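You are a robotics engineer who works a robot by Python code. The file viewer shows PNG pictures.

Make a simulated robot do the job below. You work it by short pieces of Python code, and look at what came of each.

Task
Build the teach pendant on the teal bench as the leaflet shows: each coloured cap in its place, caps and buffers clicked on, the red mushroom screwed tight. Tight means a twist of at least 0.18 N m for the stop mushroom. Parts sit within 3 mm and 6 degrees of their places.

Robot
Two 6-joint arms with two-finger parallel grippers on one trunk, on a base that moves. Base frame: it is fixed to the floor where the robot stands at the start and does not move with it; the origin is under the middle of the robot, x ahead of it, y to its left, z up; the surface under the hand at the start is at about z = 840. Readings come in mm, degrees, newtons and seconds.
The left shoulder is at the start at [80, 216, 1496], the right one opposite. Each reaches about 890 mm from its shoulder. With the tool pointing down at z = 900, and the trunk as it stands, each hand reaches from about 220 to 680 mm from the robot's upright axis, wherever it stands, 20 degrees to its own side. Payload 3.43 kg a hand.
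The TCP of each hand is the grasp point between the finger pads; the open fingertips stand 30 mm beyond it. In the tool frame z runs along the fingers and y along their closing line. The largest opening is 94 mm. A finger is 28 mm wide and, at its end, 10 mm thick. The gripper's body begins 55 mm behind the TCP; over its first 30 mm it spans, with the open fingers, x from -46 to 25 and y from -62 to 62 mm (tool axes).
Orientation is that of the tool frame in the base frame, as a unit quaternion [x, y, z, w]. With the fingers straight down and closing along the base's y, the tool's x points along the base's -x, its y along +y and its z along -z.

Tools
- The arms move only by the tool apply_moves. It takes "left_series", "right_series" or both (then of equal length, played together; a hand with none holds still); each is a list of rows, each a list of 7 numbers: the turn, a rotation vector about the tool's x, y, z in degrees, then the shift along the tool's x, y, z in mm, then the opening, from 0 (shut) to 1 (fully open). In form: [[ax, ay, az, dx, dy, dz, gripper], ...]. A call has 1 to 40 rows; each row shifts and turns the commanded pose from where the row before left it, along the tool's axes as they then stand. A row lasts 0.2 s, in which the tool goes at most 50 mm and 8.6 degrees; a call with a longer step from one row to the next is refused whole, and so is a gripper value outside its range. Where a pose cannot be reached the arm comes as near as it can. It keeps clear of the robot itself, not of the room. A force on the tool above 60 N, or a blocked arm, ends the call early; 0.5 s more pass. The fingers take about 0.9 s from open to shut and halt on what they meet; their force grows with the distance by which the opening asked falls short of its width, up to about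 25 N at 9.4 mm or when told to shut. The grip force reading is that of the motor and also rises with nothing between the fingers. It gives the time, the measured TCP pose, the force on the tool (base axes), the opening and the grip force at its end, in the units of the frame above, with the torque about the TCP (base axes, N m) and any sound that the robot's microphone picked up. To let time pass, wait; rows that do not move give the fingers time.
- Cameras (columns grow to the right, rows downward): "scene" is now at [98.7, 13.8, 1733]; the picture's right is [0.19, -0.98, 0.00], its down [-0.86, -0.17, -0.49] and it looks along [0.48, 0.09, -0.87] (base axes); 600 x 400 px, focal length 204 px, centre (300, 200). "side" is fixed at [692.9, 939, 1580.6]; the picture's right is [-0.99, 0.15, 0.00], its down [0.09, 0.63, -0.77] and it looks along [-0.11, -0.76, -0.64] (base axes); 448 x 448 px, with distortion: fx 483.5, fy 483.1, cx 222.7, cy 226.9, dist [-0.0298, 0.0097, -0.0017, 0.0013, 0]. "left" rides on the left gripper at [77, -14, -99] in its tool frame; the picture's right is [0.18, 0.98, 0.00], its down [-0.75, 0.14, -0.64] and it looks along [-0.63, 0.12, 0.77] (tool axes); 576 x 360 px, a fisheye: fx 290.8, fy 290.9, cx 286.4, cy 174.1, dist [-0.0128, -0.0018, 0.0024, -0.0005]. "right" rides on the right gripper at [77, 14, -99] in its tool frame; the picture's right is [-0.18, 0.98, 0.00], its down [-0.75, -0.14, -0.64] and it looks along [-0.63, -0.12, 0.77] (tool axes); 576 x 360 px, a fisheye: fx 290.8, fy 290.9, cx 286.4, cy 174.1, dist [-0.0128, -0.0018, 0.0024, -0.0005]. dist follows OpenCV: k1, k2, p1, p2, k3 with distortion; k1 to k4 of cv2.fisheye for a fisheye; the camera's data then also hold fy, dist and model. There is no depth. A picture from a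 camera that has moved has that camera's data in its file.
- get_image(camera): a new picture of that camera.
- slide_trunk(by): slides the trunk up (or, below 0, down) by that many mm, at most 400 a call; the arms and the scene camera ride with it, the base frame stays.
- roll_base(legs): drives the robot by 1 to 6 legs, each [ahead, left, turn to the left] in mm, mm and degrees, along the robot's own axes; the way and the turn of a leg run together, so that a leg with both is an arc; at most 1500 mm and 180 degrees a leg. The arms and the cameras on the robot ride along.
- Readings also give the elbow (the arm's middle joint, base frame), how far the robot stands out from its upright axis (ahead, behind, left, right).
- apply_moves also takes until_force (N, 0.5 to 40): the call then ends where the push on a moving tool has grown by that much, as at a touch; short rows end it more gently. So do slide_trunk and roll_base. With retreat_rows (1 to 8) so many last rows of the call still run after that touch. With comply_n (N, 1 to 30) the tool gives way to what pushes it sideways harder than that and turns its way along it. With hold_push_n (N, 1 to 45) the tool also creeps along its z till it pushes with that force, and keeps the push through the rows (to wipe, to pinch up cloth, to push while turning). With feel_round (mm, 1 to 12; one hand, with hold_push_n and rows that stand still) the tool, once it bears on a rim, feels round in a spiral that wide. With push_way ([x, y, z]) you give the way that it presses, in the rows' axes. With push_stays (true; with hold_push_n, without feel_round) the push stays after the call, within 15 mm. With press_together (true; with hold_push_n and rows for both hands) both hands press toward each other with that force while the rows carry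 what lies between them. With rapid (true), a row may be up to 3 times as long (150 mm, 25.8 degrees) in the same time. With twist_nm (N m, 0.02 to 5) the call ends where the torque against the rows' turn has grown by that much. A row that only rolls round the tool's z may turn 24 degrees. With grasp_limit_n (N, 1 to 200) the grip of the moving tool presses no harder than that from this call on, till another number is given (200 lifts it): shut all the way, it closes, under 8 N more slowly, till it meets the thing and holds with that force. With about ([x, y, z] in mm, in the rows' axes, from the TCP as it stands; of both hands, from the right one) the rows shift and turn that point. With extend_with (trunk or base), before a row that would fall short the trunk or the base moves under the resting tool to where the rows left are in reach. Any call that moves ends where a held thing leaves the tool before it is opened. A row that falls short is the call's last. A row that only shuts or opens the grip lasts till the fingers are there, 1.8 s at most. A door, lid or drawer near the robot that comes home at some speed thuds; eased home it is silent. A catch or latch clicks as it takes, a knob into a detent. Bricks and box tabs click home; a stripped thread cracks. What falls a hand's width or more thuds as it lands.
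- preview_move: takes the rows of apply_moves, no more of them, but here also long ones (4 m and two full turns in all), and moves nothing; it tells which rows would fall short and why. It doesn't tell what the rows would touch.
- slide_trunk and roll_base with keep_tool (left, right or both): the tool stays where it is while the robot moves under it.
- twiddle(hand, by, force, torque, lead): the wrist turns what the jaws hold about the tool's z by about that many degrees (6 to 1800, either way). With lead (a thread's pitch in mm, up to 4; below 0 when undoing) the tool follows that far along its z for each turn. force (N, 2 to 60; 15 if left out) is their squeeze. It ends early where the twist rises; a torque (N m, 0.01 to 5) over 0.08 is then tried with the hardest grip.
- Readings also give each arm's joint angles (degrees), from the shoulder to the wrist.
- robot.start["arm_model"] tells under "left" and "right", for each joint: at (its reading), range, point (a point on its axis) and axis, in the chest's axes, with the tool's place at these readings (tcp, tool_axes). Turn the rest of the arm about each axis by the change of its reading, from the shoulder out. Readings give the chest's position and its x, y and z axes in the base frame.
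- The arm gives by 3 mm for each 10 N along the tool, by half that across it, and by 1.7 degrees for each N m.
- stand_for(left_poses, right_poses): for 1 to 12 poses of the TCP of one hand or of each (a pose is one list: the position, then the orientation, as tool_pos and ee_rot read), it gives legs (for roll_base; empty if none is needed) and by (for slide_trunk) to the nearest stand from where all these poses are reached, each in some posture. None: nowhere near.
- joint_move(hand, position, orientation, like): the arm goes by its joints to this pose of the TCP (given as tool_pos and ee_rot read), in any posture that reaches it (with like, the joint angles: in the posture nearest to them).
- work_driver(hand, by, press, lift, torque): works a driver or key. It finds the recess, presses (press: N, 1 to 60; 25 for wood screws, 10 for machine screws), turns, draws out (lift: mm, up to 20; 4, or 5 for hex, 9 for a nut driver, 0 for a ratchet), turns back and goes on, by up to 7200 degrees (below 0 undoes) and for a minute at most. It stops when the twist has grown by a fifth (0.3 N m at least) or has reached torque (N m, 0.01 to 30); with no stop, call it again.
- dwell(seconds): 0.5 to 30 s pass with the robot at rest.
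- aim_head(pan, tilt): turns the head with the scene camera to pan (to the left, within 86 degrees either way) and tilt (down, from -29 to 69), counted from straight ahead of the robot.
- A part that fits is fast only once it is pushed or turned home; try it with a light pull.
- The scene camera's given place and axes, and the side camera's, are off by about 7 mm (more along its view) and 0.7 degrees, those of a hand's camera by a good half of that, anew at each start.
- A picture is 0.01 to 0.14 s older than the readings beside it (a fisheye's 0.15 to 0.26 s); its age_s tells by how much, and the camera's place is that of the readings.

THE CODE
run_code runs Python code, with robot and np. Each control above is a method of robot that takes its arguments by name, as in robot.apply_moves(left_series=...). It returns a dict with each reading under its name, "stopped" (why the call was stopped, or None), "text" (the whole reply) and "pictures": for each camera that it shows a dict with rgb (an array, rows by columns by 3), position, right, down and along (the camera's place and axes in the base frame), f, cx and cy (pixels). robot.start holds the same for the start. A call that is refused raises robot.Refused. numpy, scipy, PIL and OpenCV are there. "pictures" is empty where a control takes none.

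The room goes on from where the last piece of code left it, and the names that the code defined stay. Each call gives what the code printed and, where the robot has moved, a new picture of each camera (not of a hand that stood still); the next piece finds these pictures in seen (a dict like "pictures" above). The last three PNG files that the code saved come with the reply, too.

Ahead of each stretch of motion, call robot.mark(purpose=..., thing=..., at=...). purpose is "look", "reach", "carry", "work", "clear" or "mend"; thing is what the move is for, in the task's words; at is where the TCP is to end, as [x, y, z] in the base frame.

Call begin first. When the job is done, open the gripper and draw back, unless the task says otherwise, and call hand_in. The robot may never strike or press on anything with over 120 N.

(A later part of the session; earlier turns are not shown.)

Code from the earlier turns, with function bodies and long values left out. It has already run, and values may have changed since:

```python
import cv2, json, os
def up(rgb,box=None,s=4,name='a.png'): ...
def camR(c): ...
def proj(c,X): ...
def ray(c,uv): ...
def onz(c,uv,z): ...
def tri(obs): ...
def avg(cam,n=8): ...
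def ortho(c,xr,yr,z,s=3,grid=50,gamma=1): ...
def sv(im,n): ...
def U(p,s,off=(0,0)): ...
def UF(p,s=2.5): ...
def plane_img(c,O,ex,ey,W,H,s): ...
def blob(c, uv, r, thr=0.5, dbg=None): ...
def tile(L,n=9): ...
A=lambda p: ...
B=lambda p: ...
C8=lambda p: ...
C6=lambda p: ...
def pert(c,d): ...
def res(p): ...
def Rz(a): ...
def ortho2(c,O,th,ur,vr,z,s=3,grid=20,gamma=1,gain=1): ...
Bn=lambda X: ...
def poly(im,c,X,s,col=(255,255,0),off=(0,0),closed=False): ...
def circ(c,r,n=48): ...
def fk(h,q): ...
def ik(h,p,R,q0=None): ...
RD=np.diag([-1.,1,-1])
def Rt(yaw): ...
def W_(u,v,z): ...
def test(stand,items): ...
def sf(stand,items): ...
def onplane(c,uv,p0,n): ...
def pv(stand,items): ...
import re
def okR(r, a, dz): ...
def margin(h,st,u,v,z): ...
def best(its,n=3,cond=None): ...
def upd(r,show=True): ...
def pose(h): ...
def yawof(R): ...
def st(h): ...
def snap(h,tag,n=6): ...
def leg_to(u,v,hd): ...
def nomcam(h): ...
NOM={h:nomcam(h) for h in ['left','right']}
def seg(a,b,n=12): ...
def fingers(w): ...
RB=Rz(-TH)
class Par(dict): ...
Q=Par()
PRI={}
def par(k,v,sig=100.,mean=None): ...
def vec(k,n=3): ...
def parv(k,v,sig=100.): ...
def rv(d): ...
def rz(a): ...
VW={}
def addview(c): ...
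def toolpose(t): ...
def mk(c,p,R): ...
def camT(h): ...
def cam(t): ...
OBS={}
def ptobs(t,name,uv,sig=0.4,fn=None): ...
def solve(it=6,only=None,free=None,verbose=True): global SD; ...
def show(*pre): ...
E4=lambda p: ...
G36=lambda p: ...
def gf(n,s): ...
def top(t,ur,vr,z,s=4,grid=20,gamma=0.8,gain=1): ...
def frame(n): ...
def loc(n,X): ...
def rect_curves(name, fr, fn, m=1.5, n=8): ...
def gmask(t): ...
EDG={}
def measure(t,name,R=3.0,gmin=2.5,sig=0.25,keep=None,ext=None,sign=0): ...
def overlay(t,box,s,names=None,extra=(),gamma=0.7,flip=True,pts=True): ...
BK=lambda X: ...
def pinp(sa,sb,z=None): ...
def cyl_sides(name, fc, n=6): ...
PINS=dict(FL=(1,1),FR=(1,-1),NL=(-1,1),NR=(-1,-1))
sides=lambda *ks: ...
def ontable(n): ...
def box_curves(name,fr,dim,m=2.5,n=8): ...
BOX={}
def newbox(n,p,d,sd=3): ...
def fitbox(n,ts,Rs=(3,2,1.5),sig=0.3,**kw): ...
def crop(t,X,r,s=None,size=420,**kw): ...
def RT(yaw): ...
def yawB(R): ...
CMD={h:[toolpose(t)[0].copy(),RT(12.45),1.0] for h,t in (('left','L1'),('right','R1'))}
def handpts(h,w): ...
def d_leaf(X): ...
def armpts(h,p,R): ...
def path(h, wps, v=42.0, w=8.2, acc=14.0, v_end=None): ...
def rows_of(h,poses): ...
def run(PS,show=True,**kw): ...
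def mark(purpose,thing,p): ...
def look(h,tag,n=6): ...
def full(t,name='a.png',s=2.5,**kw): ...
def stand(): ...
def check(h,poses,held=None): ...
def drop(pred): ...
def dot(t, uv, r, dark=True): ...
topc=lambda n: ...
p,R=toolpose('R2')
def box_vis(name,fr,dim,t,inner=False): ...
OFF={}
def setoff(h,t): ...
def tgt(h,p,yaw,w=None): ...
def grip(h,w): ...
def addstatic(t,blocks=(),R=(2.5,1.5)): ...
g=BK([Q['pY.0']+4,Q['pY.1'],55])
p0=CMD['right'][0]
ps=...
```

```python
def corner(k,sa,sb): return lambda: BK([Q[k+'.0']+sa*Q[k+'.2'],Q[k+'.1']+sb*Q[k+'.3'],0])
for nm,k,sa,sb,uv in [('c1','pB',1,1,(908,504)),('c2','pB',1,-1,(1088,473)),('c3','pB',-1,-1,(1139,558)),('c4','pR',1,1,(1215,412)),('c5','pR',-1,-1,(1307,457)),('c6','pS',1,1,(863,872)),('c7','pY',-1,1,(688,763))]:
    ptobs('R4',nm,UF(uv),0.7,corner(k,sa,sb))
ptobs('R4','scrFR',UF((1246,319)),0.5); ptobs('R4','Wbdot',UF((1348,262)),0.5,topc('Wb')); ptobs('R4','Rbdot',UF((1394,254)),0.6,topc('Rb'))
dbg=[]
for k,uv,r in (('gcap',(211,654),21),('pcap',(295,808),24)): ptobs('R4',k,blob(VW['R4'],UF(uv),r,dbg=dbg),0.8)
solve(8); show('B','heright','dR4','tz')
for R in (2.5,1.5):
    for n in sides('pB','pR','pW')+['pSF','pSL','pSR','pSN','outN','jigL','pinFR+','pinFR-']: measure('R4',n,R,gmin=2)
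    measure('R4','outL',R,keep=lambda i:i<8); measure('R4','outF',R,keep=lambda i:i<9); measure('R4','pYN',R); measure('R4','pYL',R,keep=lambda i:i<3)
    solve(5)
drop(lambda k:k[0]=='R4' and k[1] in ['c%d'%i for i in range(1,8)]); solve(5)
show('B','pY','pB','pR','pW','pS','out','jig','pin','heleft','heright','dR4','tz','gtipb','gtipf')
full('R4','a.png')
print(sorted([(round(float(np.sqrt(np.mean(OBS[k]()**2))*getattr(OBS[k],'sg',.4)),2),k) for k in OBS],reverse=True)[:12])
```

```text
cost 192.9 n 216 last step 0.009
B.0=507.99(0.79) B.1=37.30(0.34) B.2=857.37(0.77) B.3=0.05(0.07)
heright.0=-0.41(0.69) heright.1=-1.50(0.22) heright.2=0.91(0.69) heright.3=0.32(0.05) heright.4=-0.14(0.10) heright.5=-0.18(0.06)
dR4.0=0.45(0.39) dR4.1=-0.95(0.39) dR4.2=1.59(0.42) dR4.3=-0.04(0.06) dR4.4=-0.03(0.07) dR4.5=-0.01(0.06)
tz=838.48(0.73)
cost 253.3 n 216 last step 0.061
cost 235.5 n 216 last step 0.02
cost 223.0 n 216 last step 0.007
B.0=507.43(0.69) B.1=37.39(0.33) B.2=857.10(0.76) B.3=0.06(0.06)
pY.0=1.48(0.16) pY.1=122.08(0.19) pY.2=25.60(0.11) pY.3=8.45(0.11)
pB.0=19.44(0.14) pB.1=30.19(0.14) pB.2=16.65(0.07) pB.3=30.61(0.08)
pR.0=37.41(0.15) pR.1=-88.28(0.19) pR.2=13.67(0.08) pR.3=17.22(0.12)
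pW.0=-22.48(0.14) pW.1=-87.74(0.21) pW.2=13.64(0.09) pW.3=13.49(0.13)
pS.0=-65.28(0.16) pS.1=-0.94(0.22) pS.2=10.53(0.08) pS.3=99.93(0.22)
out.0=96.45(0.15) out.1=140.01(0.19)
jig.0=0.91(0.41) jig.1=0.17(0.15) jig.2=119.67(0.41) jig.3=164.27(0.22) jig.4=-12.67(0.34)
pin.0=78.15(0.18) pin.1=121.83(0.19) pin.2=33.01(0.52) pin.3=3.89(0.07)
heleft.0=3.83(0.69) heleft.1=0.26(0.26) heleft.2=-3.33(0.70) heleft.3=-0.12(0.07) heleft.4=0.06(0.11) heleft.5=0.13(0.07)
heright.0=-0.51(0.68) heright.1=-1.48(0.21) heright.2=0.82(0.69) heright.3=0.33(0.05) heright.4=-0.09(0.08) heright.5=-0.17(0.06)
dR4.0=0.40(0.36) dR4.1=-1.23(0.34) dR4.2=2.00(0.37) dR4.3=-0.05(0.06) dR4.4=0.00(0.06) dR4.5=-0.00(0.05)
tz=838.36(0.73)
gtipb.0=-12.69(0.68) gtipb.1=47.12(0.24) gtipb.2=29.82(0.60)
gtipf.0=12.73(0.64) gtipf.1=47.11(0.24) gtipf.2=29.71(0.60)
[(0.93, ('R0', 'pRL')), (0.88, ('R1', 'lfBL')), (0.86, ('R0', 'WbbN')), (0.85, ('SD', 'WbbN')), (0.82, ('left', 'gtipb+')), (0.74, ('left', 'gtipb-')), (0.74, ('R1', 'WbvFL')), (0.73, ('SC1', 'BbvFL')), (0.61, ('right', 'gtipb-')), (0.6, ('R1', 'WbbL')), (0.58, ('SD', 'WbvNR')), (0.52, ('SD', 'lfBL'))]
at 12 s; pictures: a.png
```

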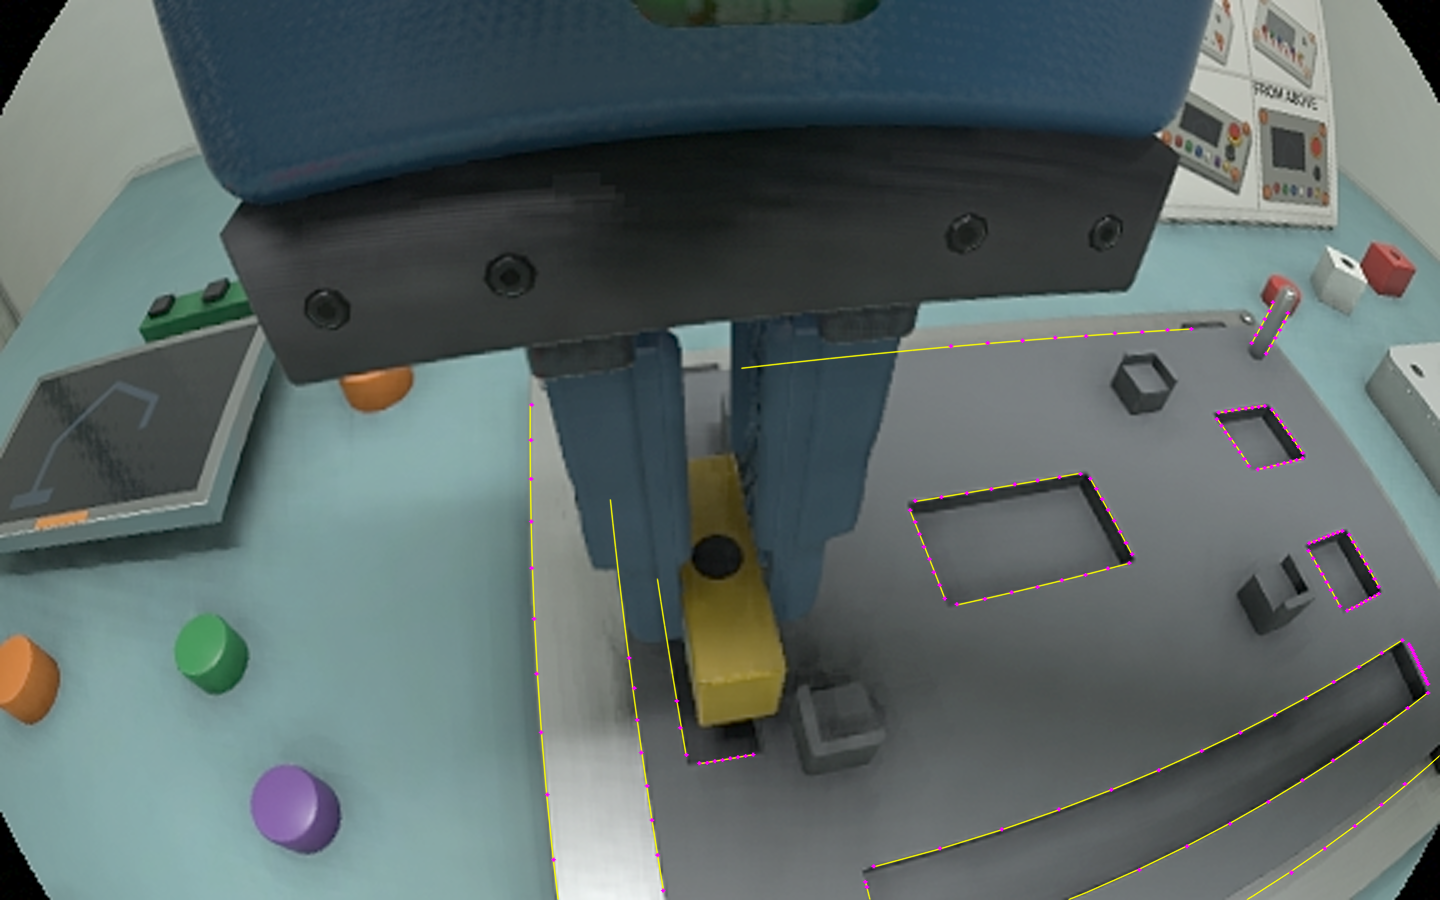

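```python
for k in list(PRI):
    m=re.match(r'd([LR]\d+)\.([0-2])$',k)
    if m: PRI[k]=(0,0.9)
_addview=addview
def addview(c):
    _addview(c)
    if c['hand'] in NOM:
        for i in range(3): PRI[f"d{c['tag']}.{i}"]=(0,0.9)
        c['cmd']=[np.copy(x) for x in CMD[c['hand']]]
    return c
def heldT(n):   # part axes -> tool axes
    e=vec(n,6); return e[:3], RD@rv([e[4],e[5],0])@rz(e[3])
def heldfr(n,t):
    def f(X):
        p,R=toolpose(t); ph,Rh=heldT(n); return (np.asarray(X,float)@Rh.T+ph)@R.T+p
    return f
def newheld(n,tg,p_world,yaw_world,sig=(2,0.3,0.3,0.3,0.3,0.7),centre=True):
    p,R=toolpose(tg); q=R.T@(np.asarray(p_world)-p); dy=(yaw_world-yawB(R)+180)%360-180
    if centre: q[1]=0; dy=np.round(dy/90)*90
    parv(n,[*q,dy,0,0],sig); return q
def fitheld(n,t,dim,Rs=(3,2,1.5),skip=(),keep={},**kw):
    nm=n+t; fr=heldfr(n,t); box_curves(nm,fr,dim)
    for R in Rs:
        for e in box_vis(nm,fr,dim,t):
            if e[len(nm):] not in skip: measure(t,e,R,keep=keep.get(e[len(nm):]),**kw)
        solve(5,only=lambda k:k[0]==t and k[1].startswith(nm),free=lambda p:p.startswith(n+'.'),verbose=False)
    return fr
solve(4)
print(newheld('hY','R3',BOX['Yb']([0,0,0]),Q['Yb.2']))
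ptobs('R4','hYR4dot',dot('R4',UF((717,556)),12),0.4,lambda:heldfr('hY','R4')([0,0,Q['Ybd.2']]))
fr=fitheld('hY','R4','Ybd'); solve(5); show('hY','Ybd','B','tz')
def rel(fr,target):  # where the held part's origin is against the target, and its yaw
    o=fr([0,0,0]); a=fr([1,0,0])-o; up_=fr([0,0,1])-o
    return o-target, np.degrees(np.arctan2(a[1],a[0]))-Q['B.3'], np.degrees(up_[:2])
print(rel(fr,BK([Q['pY.0'],Q['pY.1'],0])), setoff('right','R4'))
sv(overlay('R4',(210,30,350,190),6),'a.png')
```

```text
cost 218.8 n 216 last step 0.008
[ 3.82330581  0.         40.66781357]
cost 228.3 n 222 last step 0.005
hY.0=3.45(0.65) hY.1=-0.11(0.17) hY.2=40.78(0.28) hY.3=0.13(0.25) hY.4=0.16(0.25) hY.5=-0.41(0.51)
Ybd.0=24.39(0.24) Ybd.1=7.79(0.06) Ybd.2=24.14(0.58)
B.0=507.41(0.74) B.1=37.46(0.42) B.2=857.96(0.64) B.3=0.03(0.07)
tz=838.96(0.59)
(array([ 1.99750108, -2.80055168, 15.80826666]), np.float64(0.3273696311215133), array([-0.59032945, -0.13496432])) [ 1.95334299 -1.50314113  0.23651711  0.18808787]
at 12 s; pictures: a.png
```

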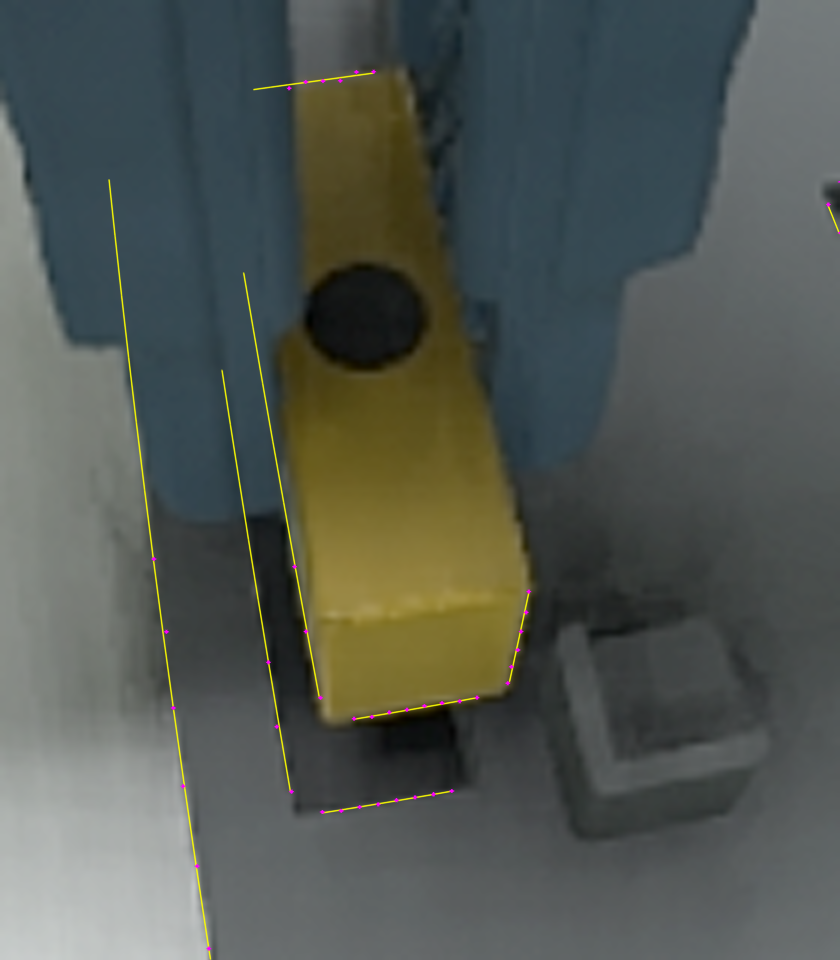

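```python
def insert_path(h,corr,dyaw,zs,first=2):
    # correction taken up in the first rows, then straight down by the listed depths
    p,R,g=CMD[h]; out=[]
    for i,z in enumerate(zs):
        f=min(1,(i+1)/first); out.append((p+np.array([corr[0]*f,corr[1]*f,-z]),rz(dyaw*f)@R,g))
    return out
d,dy,_=rel(fr,BK([Q['pY.0'],Q['pY.1'],0])); H0=d[2]; z0=(RB@pose('right')[0])[2]; c0=CMD['right'][0].copy()
zs=[3,7,11]+list(np.arange(H0-2,H0+9.1,1.5))
ps=insert_path('right',-d,-dy,zs)
mark('carry','yellow block',ps[-1][0])
r=run({'right':ps},until_force=4)
print('went down',c0[2]-CMD['right'][0][2],'of',H0)
look('right','R5'); full('R5','a.png',names=sides('pY','pB','pR','pW','pS','out'))
```

```text
stopped: stopped in row 6 (right hand): the force on the tool changed by as much as was asked; the commanded pose now lies on the row's line, as far along as the tool got | t 13.9
right uvz [510.3 159.5 901. ] yaw -0.32 zax [-0.01 -0.11] F [-0.7 -0.4 -0.1] T [-0.04  0.02 -0.01] w 14.6 gf 25.1 q [-51.3, 20.6, 0.0, 72.5, -0.1, -93.2, 64.1]
   meas-cmd [0. 0. 0.] chest z 1451.2
{"right joints allow a turn about the tool's z of": [100.0, -230.0], 'stopped in row 6 (right hand)': "the force on the tool changed by as much as was asked; the commanded pose now lies on the row's line, as far along as the tool got"}
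went down 13.32306227040192 of 15.808266657962577
at 14 s; pictures: scene, right, side, a.png
```

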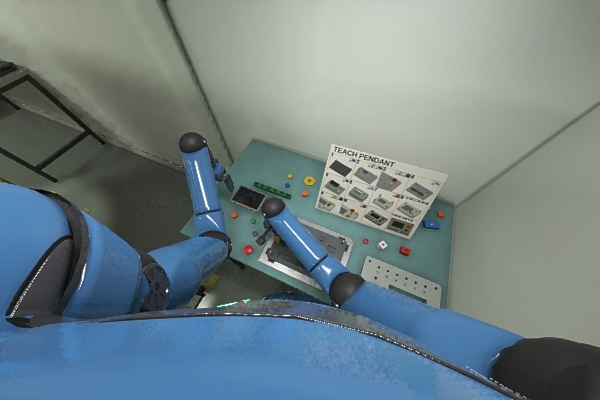

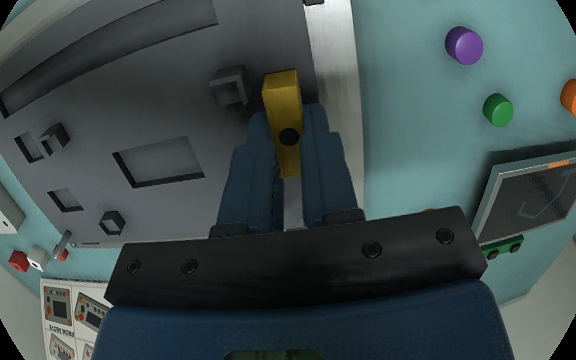

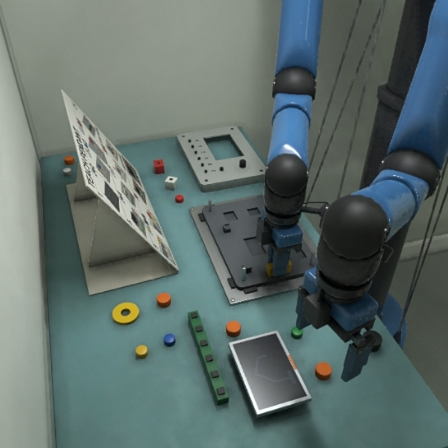

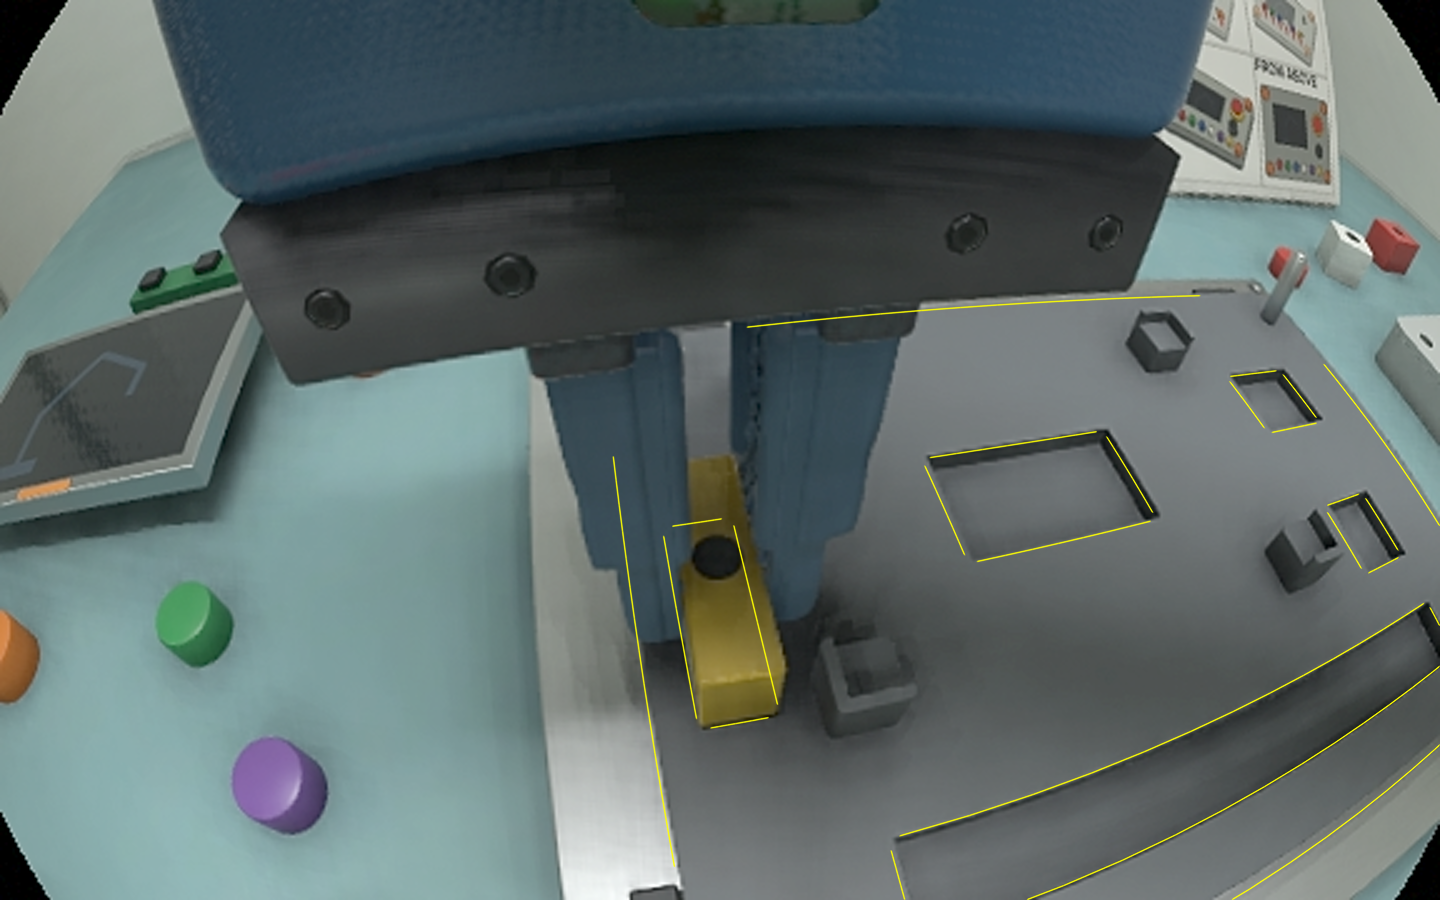

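```python
def locate(t,names,Rs=(4,2,1.5),keep={},gmin=2,ext=None):
    for R in Rs:
        for n in names: measure(t,n,R,gmin=gmin,keep=keep.get(n),ext=ext)
        solve(5,only=lambda k:k[0]==t and not k[1].startswith('h'),free=lambda p:p.startswith('d'+t+'.'),verbose=False)
locate('R5',sides('pB','pR','pW')+['pSF','pSL','pSN','outN','jigL','pinFR+','pinFR-','outL'],keep={'outL':lambda i:2<i<9})
solve(4)
parv('hY2',vec('hY',6),(2,0.3,1,0.3,0.3,2))
ptobs('R5','hY2R5dot',dot('R5',UF((717,556)),12),0.4,lambda:heldfr('hY2','R5')([0,0,Q['Ybd.2']]))
fr=fitheld('hY2','R5','Ybd'); show('hY','hY2','dR5','B')
print(rel(fr,BK([Q['pY.0'],Q['pY.1'],0])), toolpose('R5')[0]-toolpose('R4')[0],-d)
sv(overlay('R5',(230,30,340,140),9,names=sides('pY'),gamma=.55),'a.png'); sv(overlay('R5',(230,30,340,140),9,names=[],gamma=.5),'b.png')
```

```text
cost 248.4 n 228 last step 0.007
hY.0=3.44(0.65) hY.1=-0.09(0.17) hY.2=40.77(0.28) hY.3=0.13(0.25) hY.4=0.16(0.25) hY.5=-0.41(0.51)
hY2.0=2.90(0.18) hY2.1=-0.12(0.10) hY2.2=41.62(0.25) hY2.3=0.26(0.25) hY2.4=0.35(0.23) hY2.5=-0.87(0.63)
dR5.0=0.39(0.42) dR5.1=0.45(0.41) dR5.2=-1.19(0.42) dR5.3=0.02(0.05) dR5.4=-0.02(0.06) dR5.5=-0.02(0.04)
B.0=507.31(0.72) B.1=37.38(0.39) B.2=858.23(0.62) B.3=0.05(0.06)
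(array([-0.24666722,  0.78930299, -0.04628389]), np.float64(-0.10012245156246088), array([-0.93418705, -0.24126612])) [ -2.68792715   3.64611069 -15.0622177 ] [ -1.99750108   2.80055168 -15.80826666]
at 14 s; pictures: a.png, b.png
```

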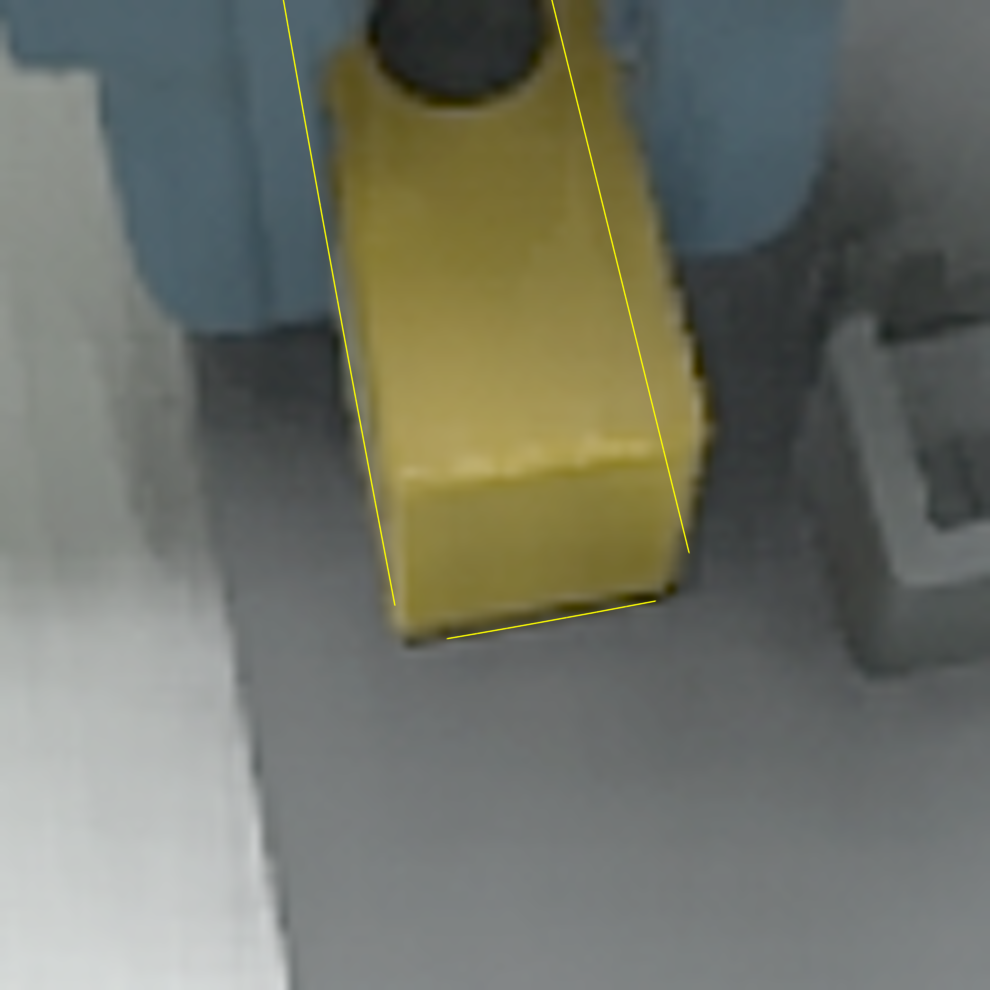

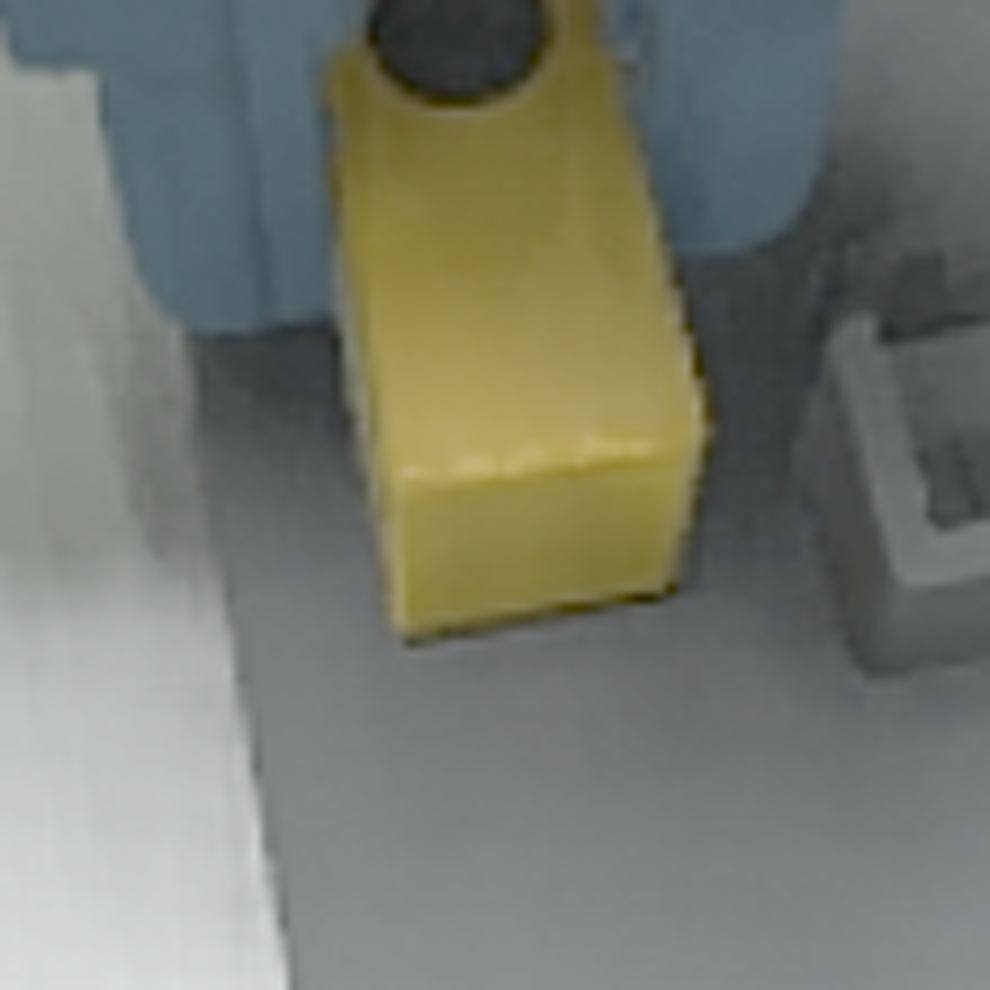

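```python
p,R=toolpose('R5'); CMD['right'][0]=p.copy()
ps=insert_path('right',(0.1,-0.9),0,[0,0.7,1.7,3,4.5,6,7.5,9],first=1)
mark('carry','yellow block',ps[-1][0])
r=run({'right':ps},until_force=5)
look('right','R6')
BKN=sides('pB','pR','pW')+['pSF','pSL','pSN','outN','jigL','pinFR+','pinFR-','outL']
locate('R6',BKN,keep={'outL':lambda i:2<i<9})
print(toolpose('R6')[0]-toolpose('R5')[0], rel(heldfr('hY2','R6'),BK([Q['pY.0'],Q['pY.1'],0])))
full('R6','a.png')
```

```text
stopped: stopped in row 5 (right hand): the force on the tool changed by as much as was asked; the commanded pose now lies on the row's line, as far along as the tool got | t 15.4
right uvz [512.1 160.2 898.5] yaw -0.1 zax [ 0.09 -0.24] F [ 0.7 -1.   0. ] T [-0.06 -0.03  0.04] w 14.6 gf 24.2 q [-51.4, 20.7, 0.0, 72.2, -0.2, -93.1, 64.2]
   meas-cmd [0. 0. 0.] chest z 1451.2
{"right joints allow a turn about the tool's z of": [100.0, -230.0], 'stopped in row 5 (right hand)': "the force on the tool changed by as much as was asked; the commanded pose now lies on the row's line, as far along as the tool got"}
[-0.37004042 -0.11503098 -0.52459118] (array([-0.57031906,  0.61233889, -0.57371608]), np.float64(0.003999864143577073), array([-0.99714412, -0.16475396]))
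at 15 s; pictures: scene, side, a.png
```

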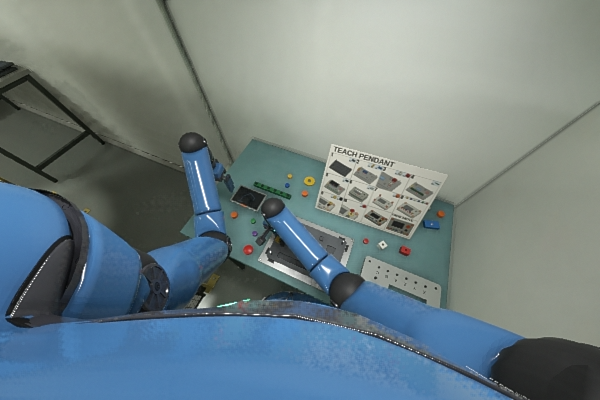

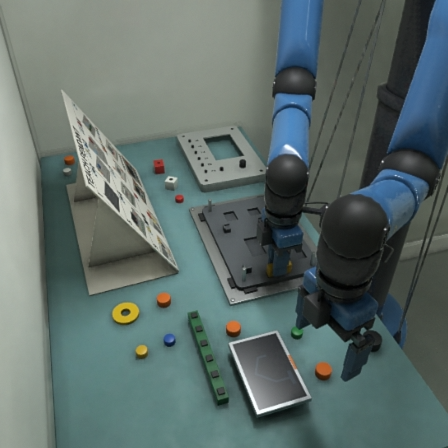

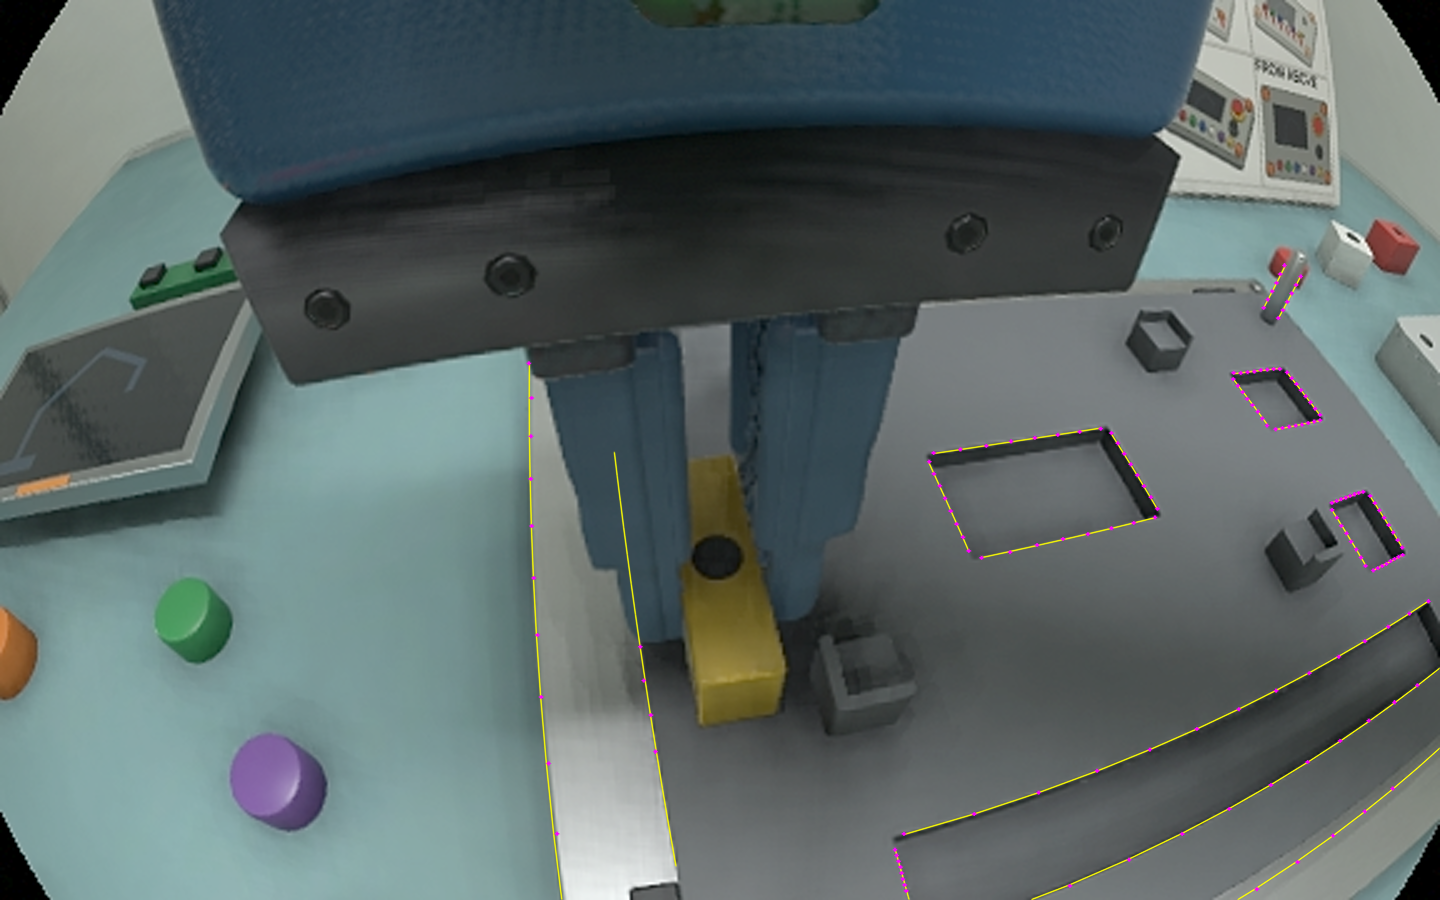

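```python
p,R=toolpose('R6'); CMD['right'][0]=p.copy()
ps=insert_path('right',(0.7,-1.3),0,[0]*10,first=3)
mark('work','yellow block',p-[0,0,6])
r=run({'right':ps},hold_push_n=4)
look('right','R7')
locate('R7',BKN,keep={'outL':lambda i:2<i<9})
print(toolpose('R7')[0]-toolpose('R6')[0], rel(heldfr('hY2','R7'),BK([Q['pY.0'],Q['pY.1'],0])))
full('R7','a.png')
```

```text
stopped: None | t 17.6
right uvz [510.9 160.2 892.7] yaw -0.21 zax [-0.13 -0.22] F [-0.1 -1.5  3.3] T [-0.07  0.09  0.03] w 14.6 gf 24.7 q [-51.2, 20.8, 0.0, 71.1, 0.1, -92.0, 64.0]
   meas-cmd [0. 0. 0.] chest z 1451.2
{'left_mean force': [0.15, 0.11, 0.07], 'right_mean force': [0.18, -0.51, 3.28], "right joints allow a turn about the tool's z of": [100.0, -230.0]}
[ 0.33312482 -0.8575914  -5.87936298] (array([-0.40075641, -0.1743725 , -6.44206582]), np.float64(-0.0358934454815372), array([-0.77232661, -0.25906035]))
at 18 s; pictures: scene, right, side, a.png
```

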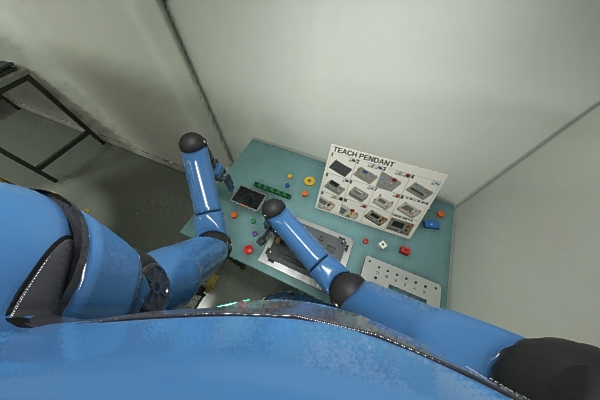

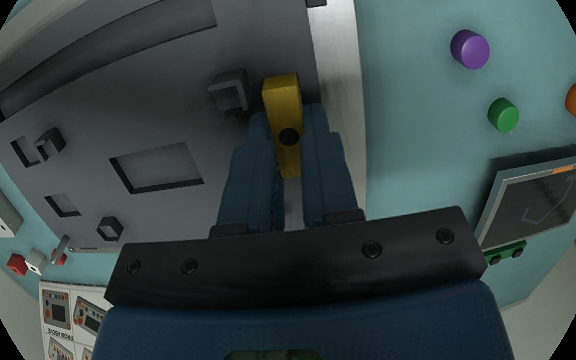

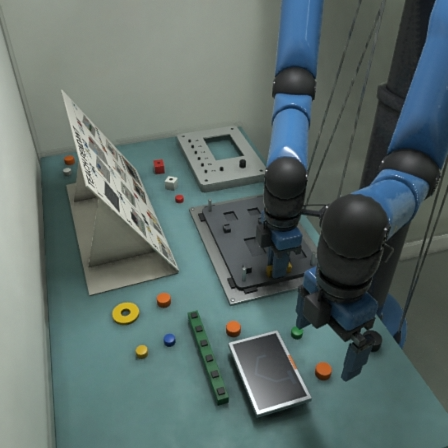

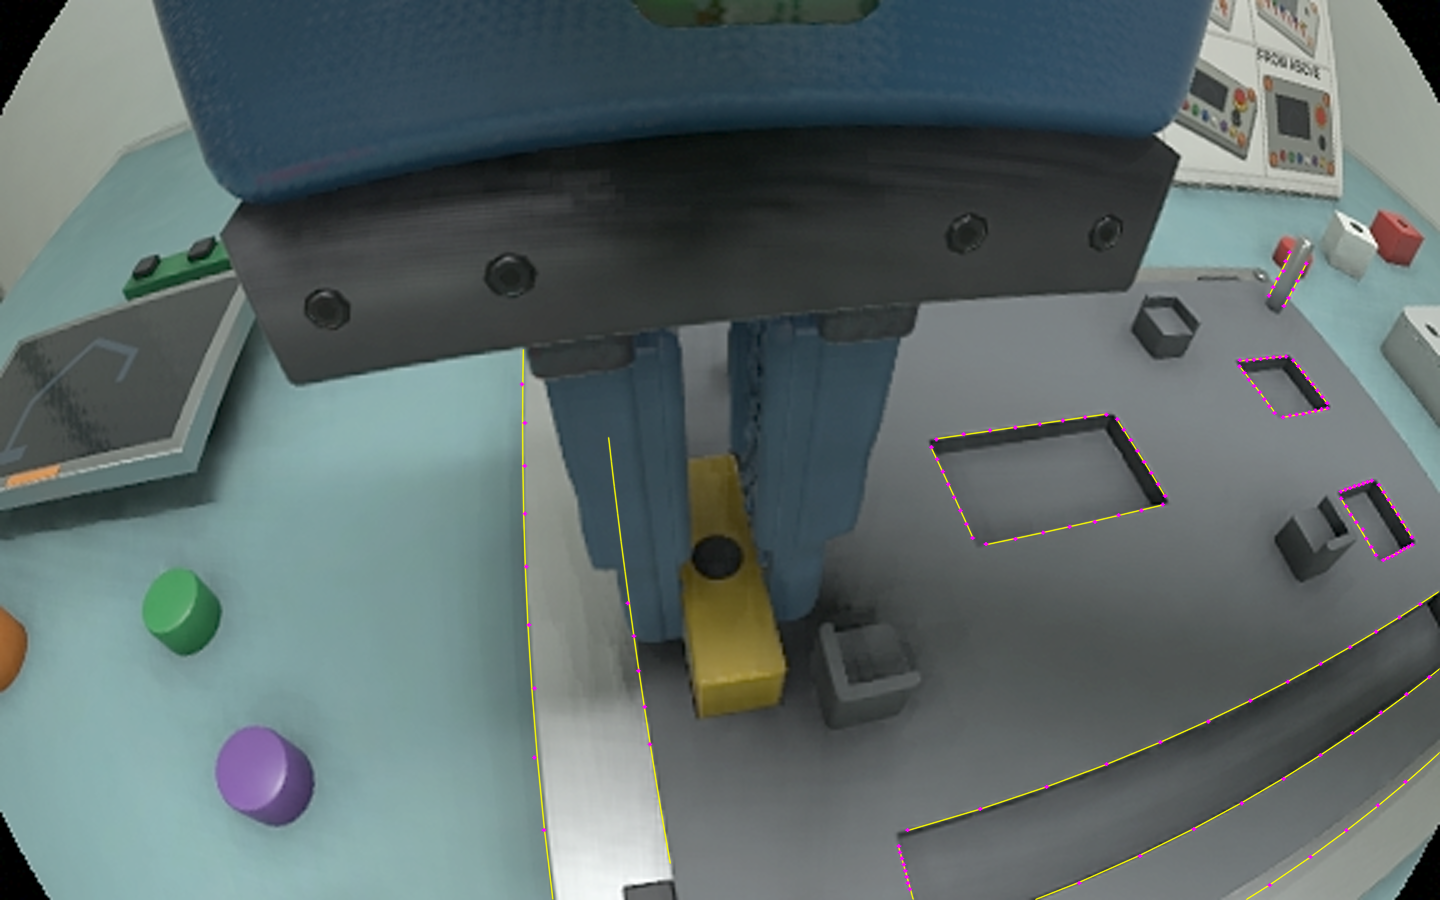

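```python
par('pd',6,2); rect_curves('pBf',BK,lambda:(*vec('pB',4),-Q['pd']),m=4)
for t in ('R4','R7'):
    for n in ('pBfF','pBfR'): measure(t,n,2)
solve(4); show('pd','B','tz','Bb','Bbd')
p,R=toolpose('R7'); CMD['right'][0]=p-[0,0,1.0]; OFF['right']=np.zeros(4)
b=BOX['Bb']([0,0,0])
p0=CMD['right'][0]
ps0=[grip('right',25)]; CMD_save=CMD['right'][2]; CMD['right'][2]=25/94
ps=path('right',[(p0[0],p0[1],p0[2]+22,0,25),(p0[0]+12,p0[1]-45,942,1,36),(600,-250,944,10,70),(710,-420,925,16,76),(b[0]-1,b[1]-3,908,16.5,76)])
CMD['right'][2]=CMD_save
print(len(ps),check('right',ps))
```

```text
cost 311.6 n 247 last step 0.007
pd=6.72(0.11)
B.0=507.35(0.68) B.1=37.50(0.35) B.2=858.33(0.60) B.3=0.06(0.06)
tz=839.19(0.56)
Bb.0=826.80(1.51) Bb.1=-413.77(1.50) Bb.2=16.05(1.29)
Bbd.0=16.06(0.47) Bbd.1=30.17(0.48) Bbd.2=15.03(1.25)
21 {'leaf': 12, 'wallR': 26, 'wallF': 97, 'other': 84, 'tipz': 876, 'arm': 31}
at 18 s; pictures: none, as the robot has not moved
```

```python
mark('clear','yellow block',p0)
r=run({'right':ps0},show=False)
mark('reach','blue block',ps[-1][0])
r=run({'right':ps})
look('right','R8'); full('R8','a.png',names=box_vis('Bb',BOX['Bb'],'Bbd','R8'))
SDn=avg('side',6); up(SDn['rgb'],(180,180,350,310),7,'b.png')
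```

```text
stopped: None | t 23.1
right uvz [ 828.2 -416.1  906.7] yaw 16.63 zax [-0.11 -0.01] F [ 0.1  0.6 -0.6] T [-0.03 -0.01 -0.02] w 76.1 gf 0.1 q [27.8, 34.1, 0.0, 51.9, -0.1, -86.1, -31.7]
   meas-cmd [ 2.4  0.7 -1.3] chest z 1451.3
{"right joints allow a turn about the tool's z of": [200.0, -140.0]}
at 23 s; pictures: scene, right, side, a.png, b.png
```

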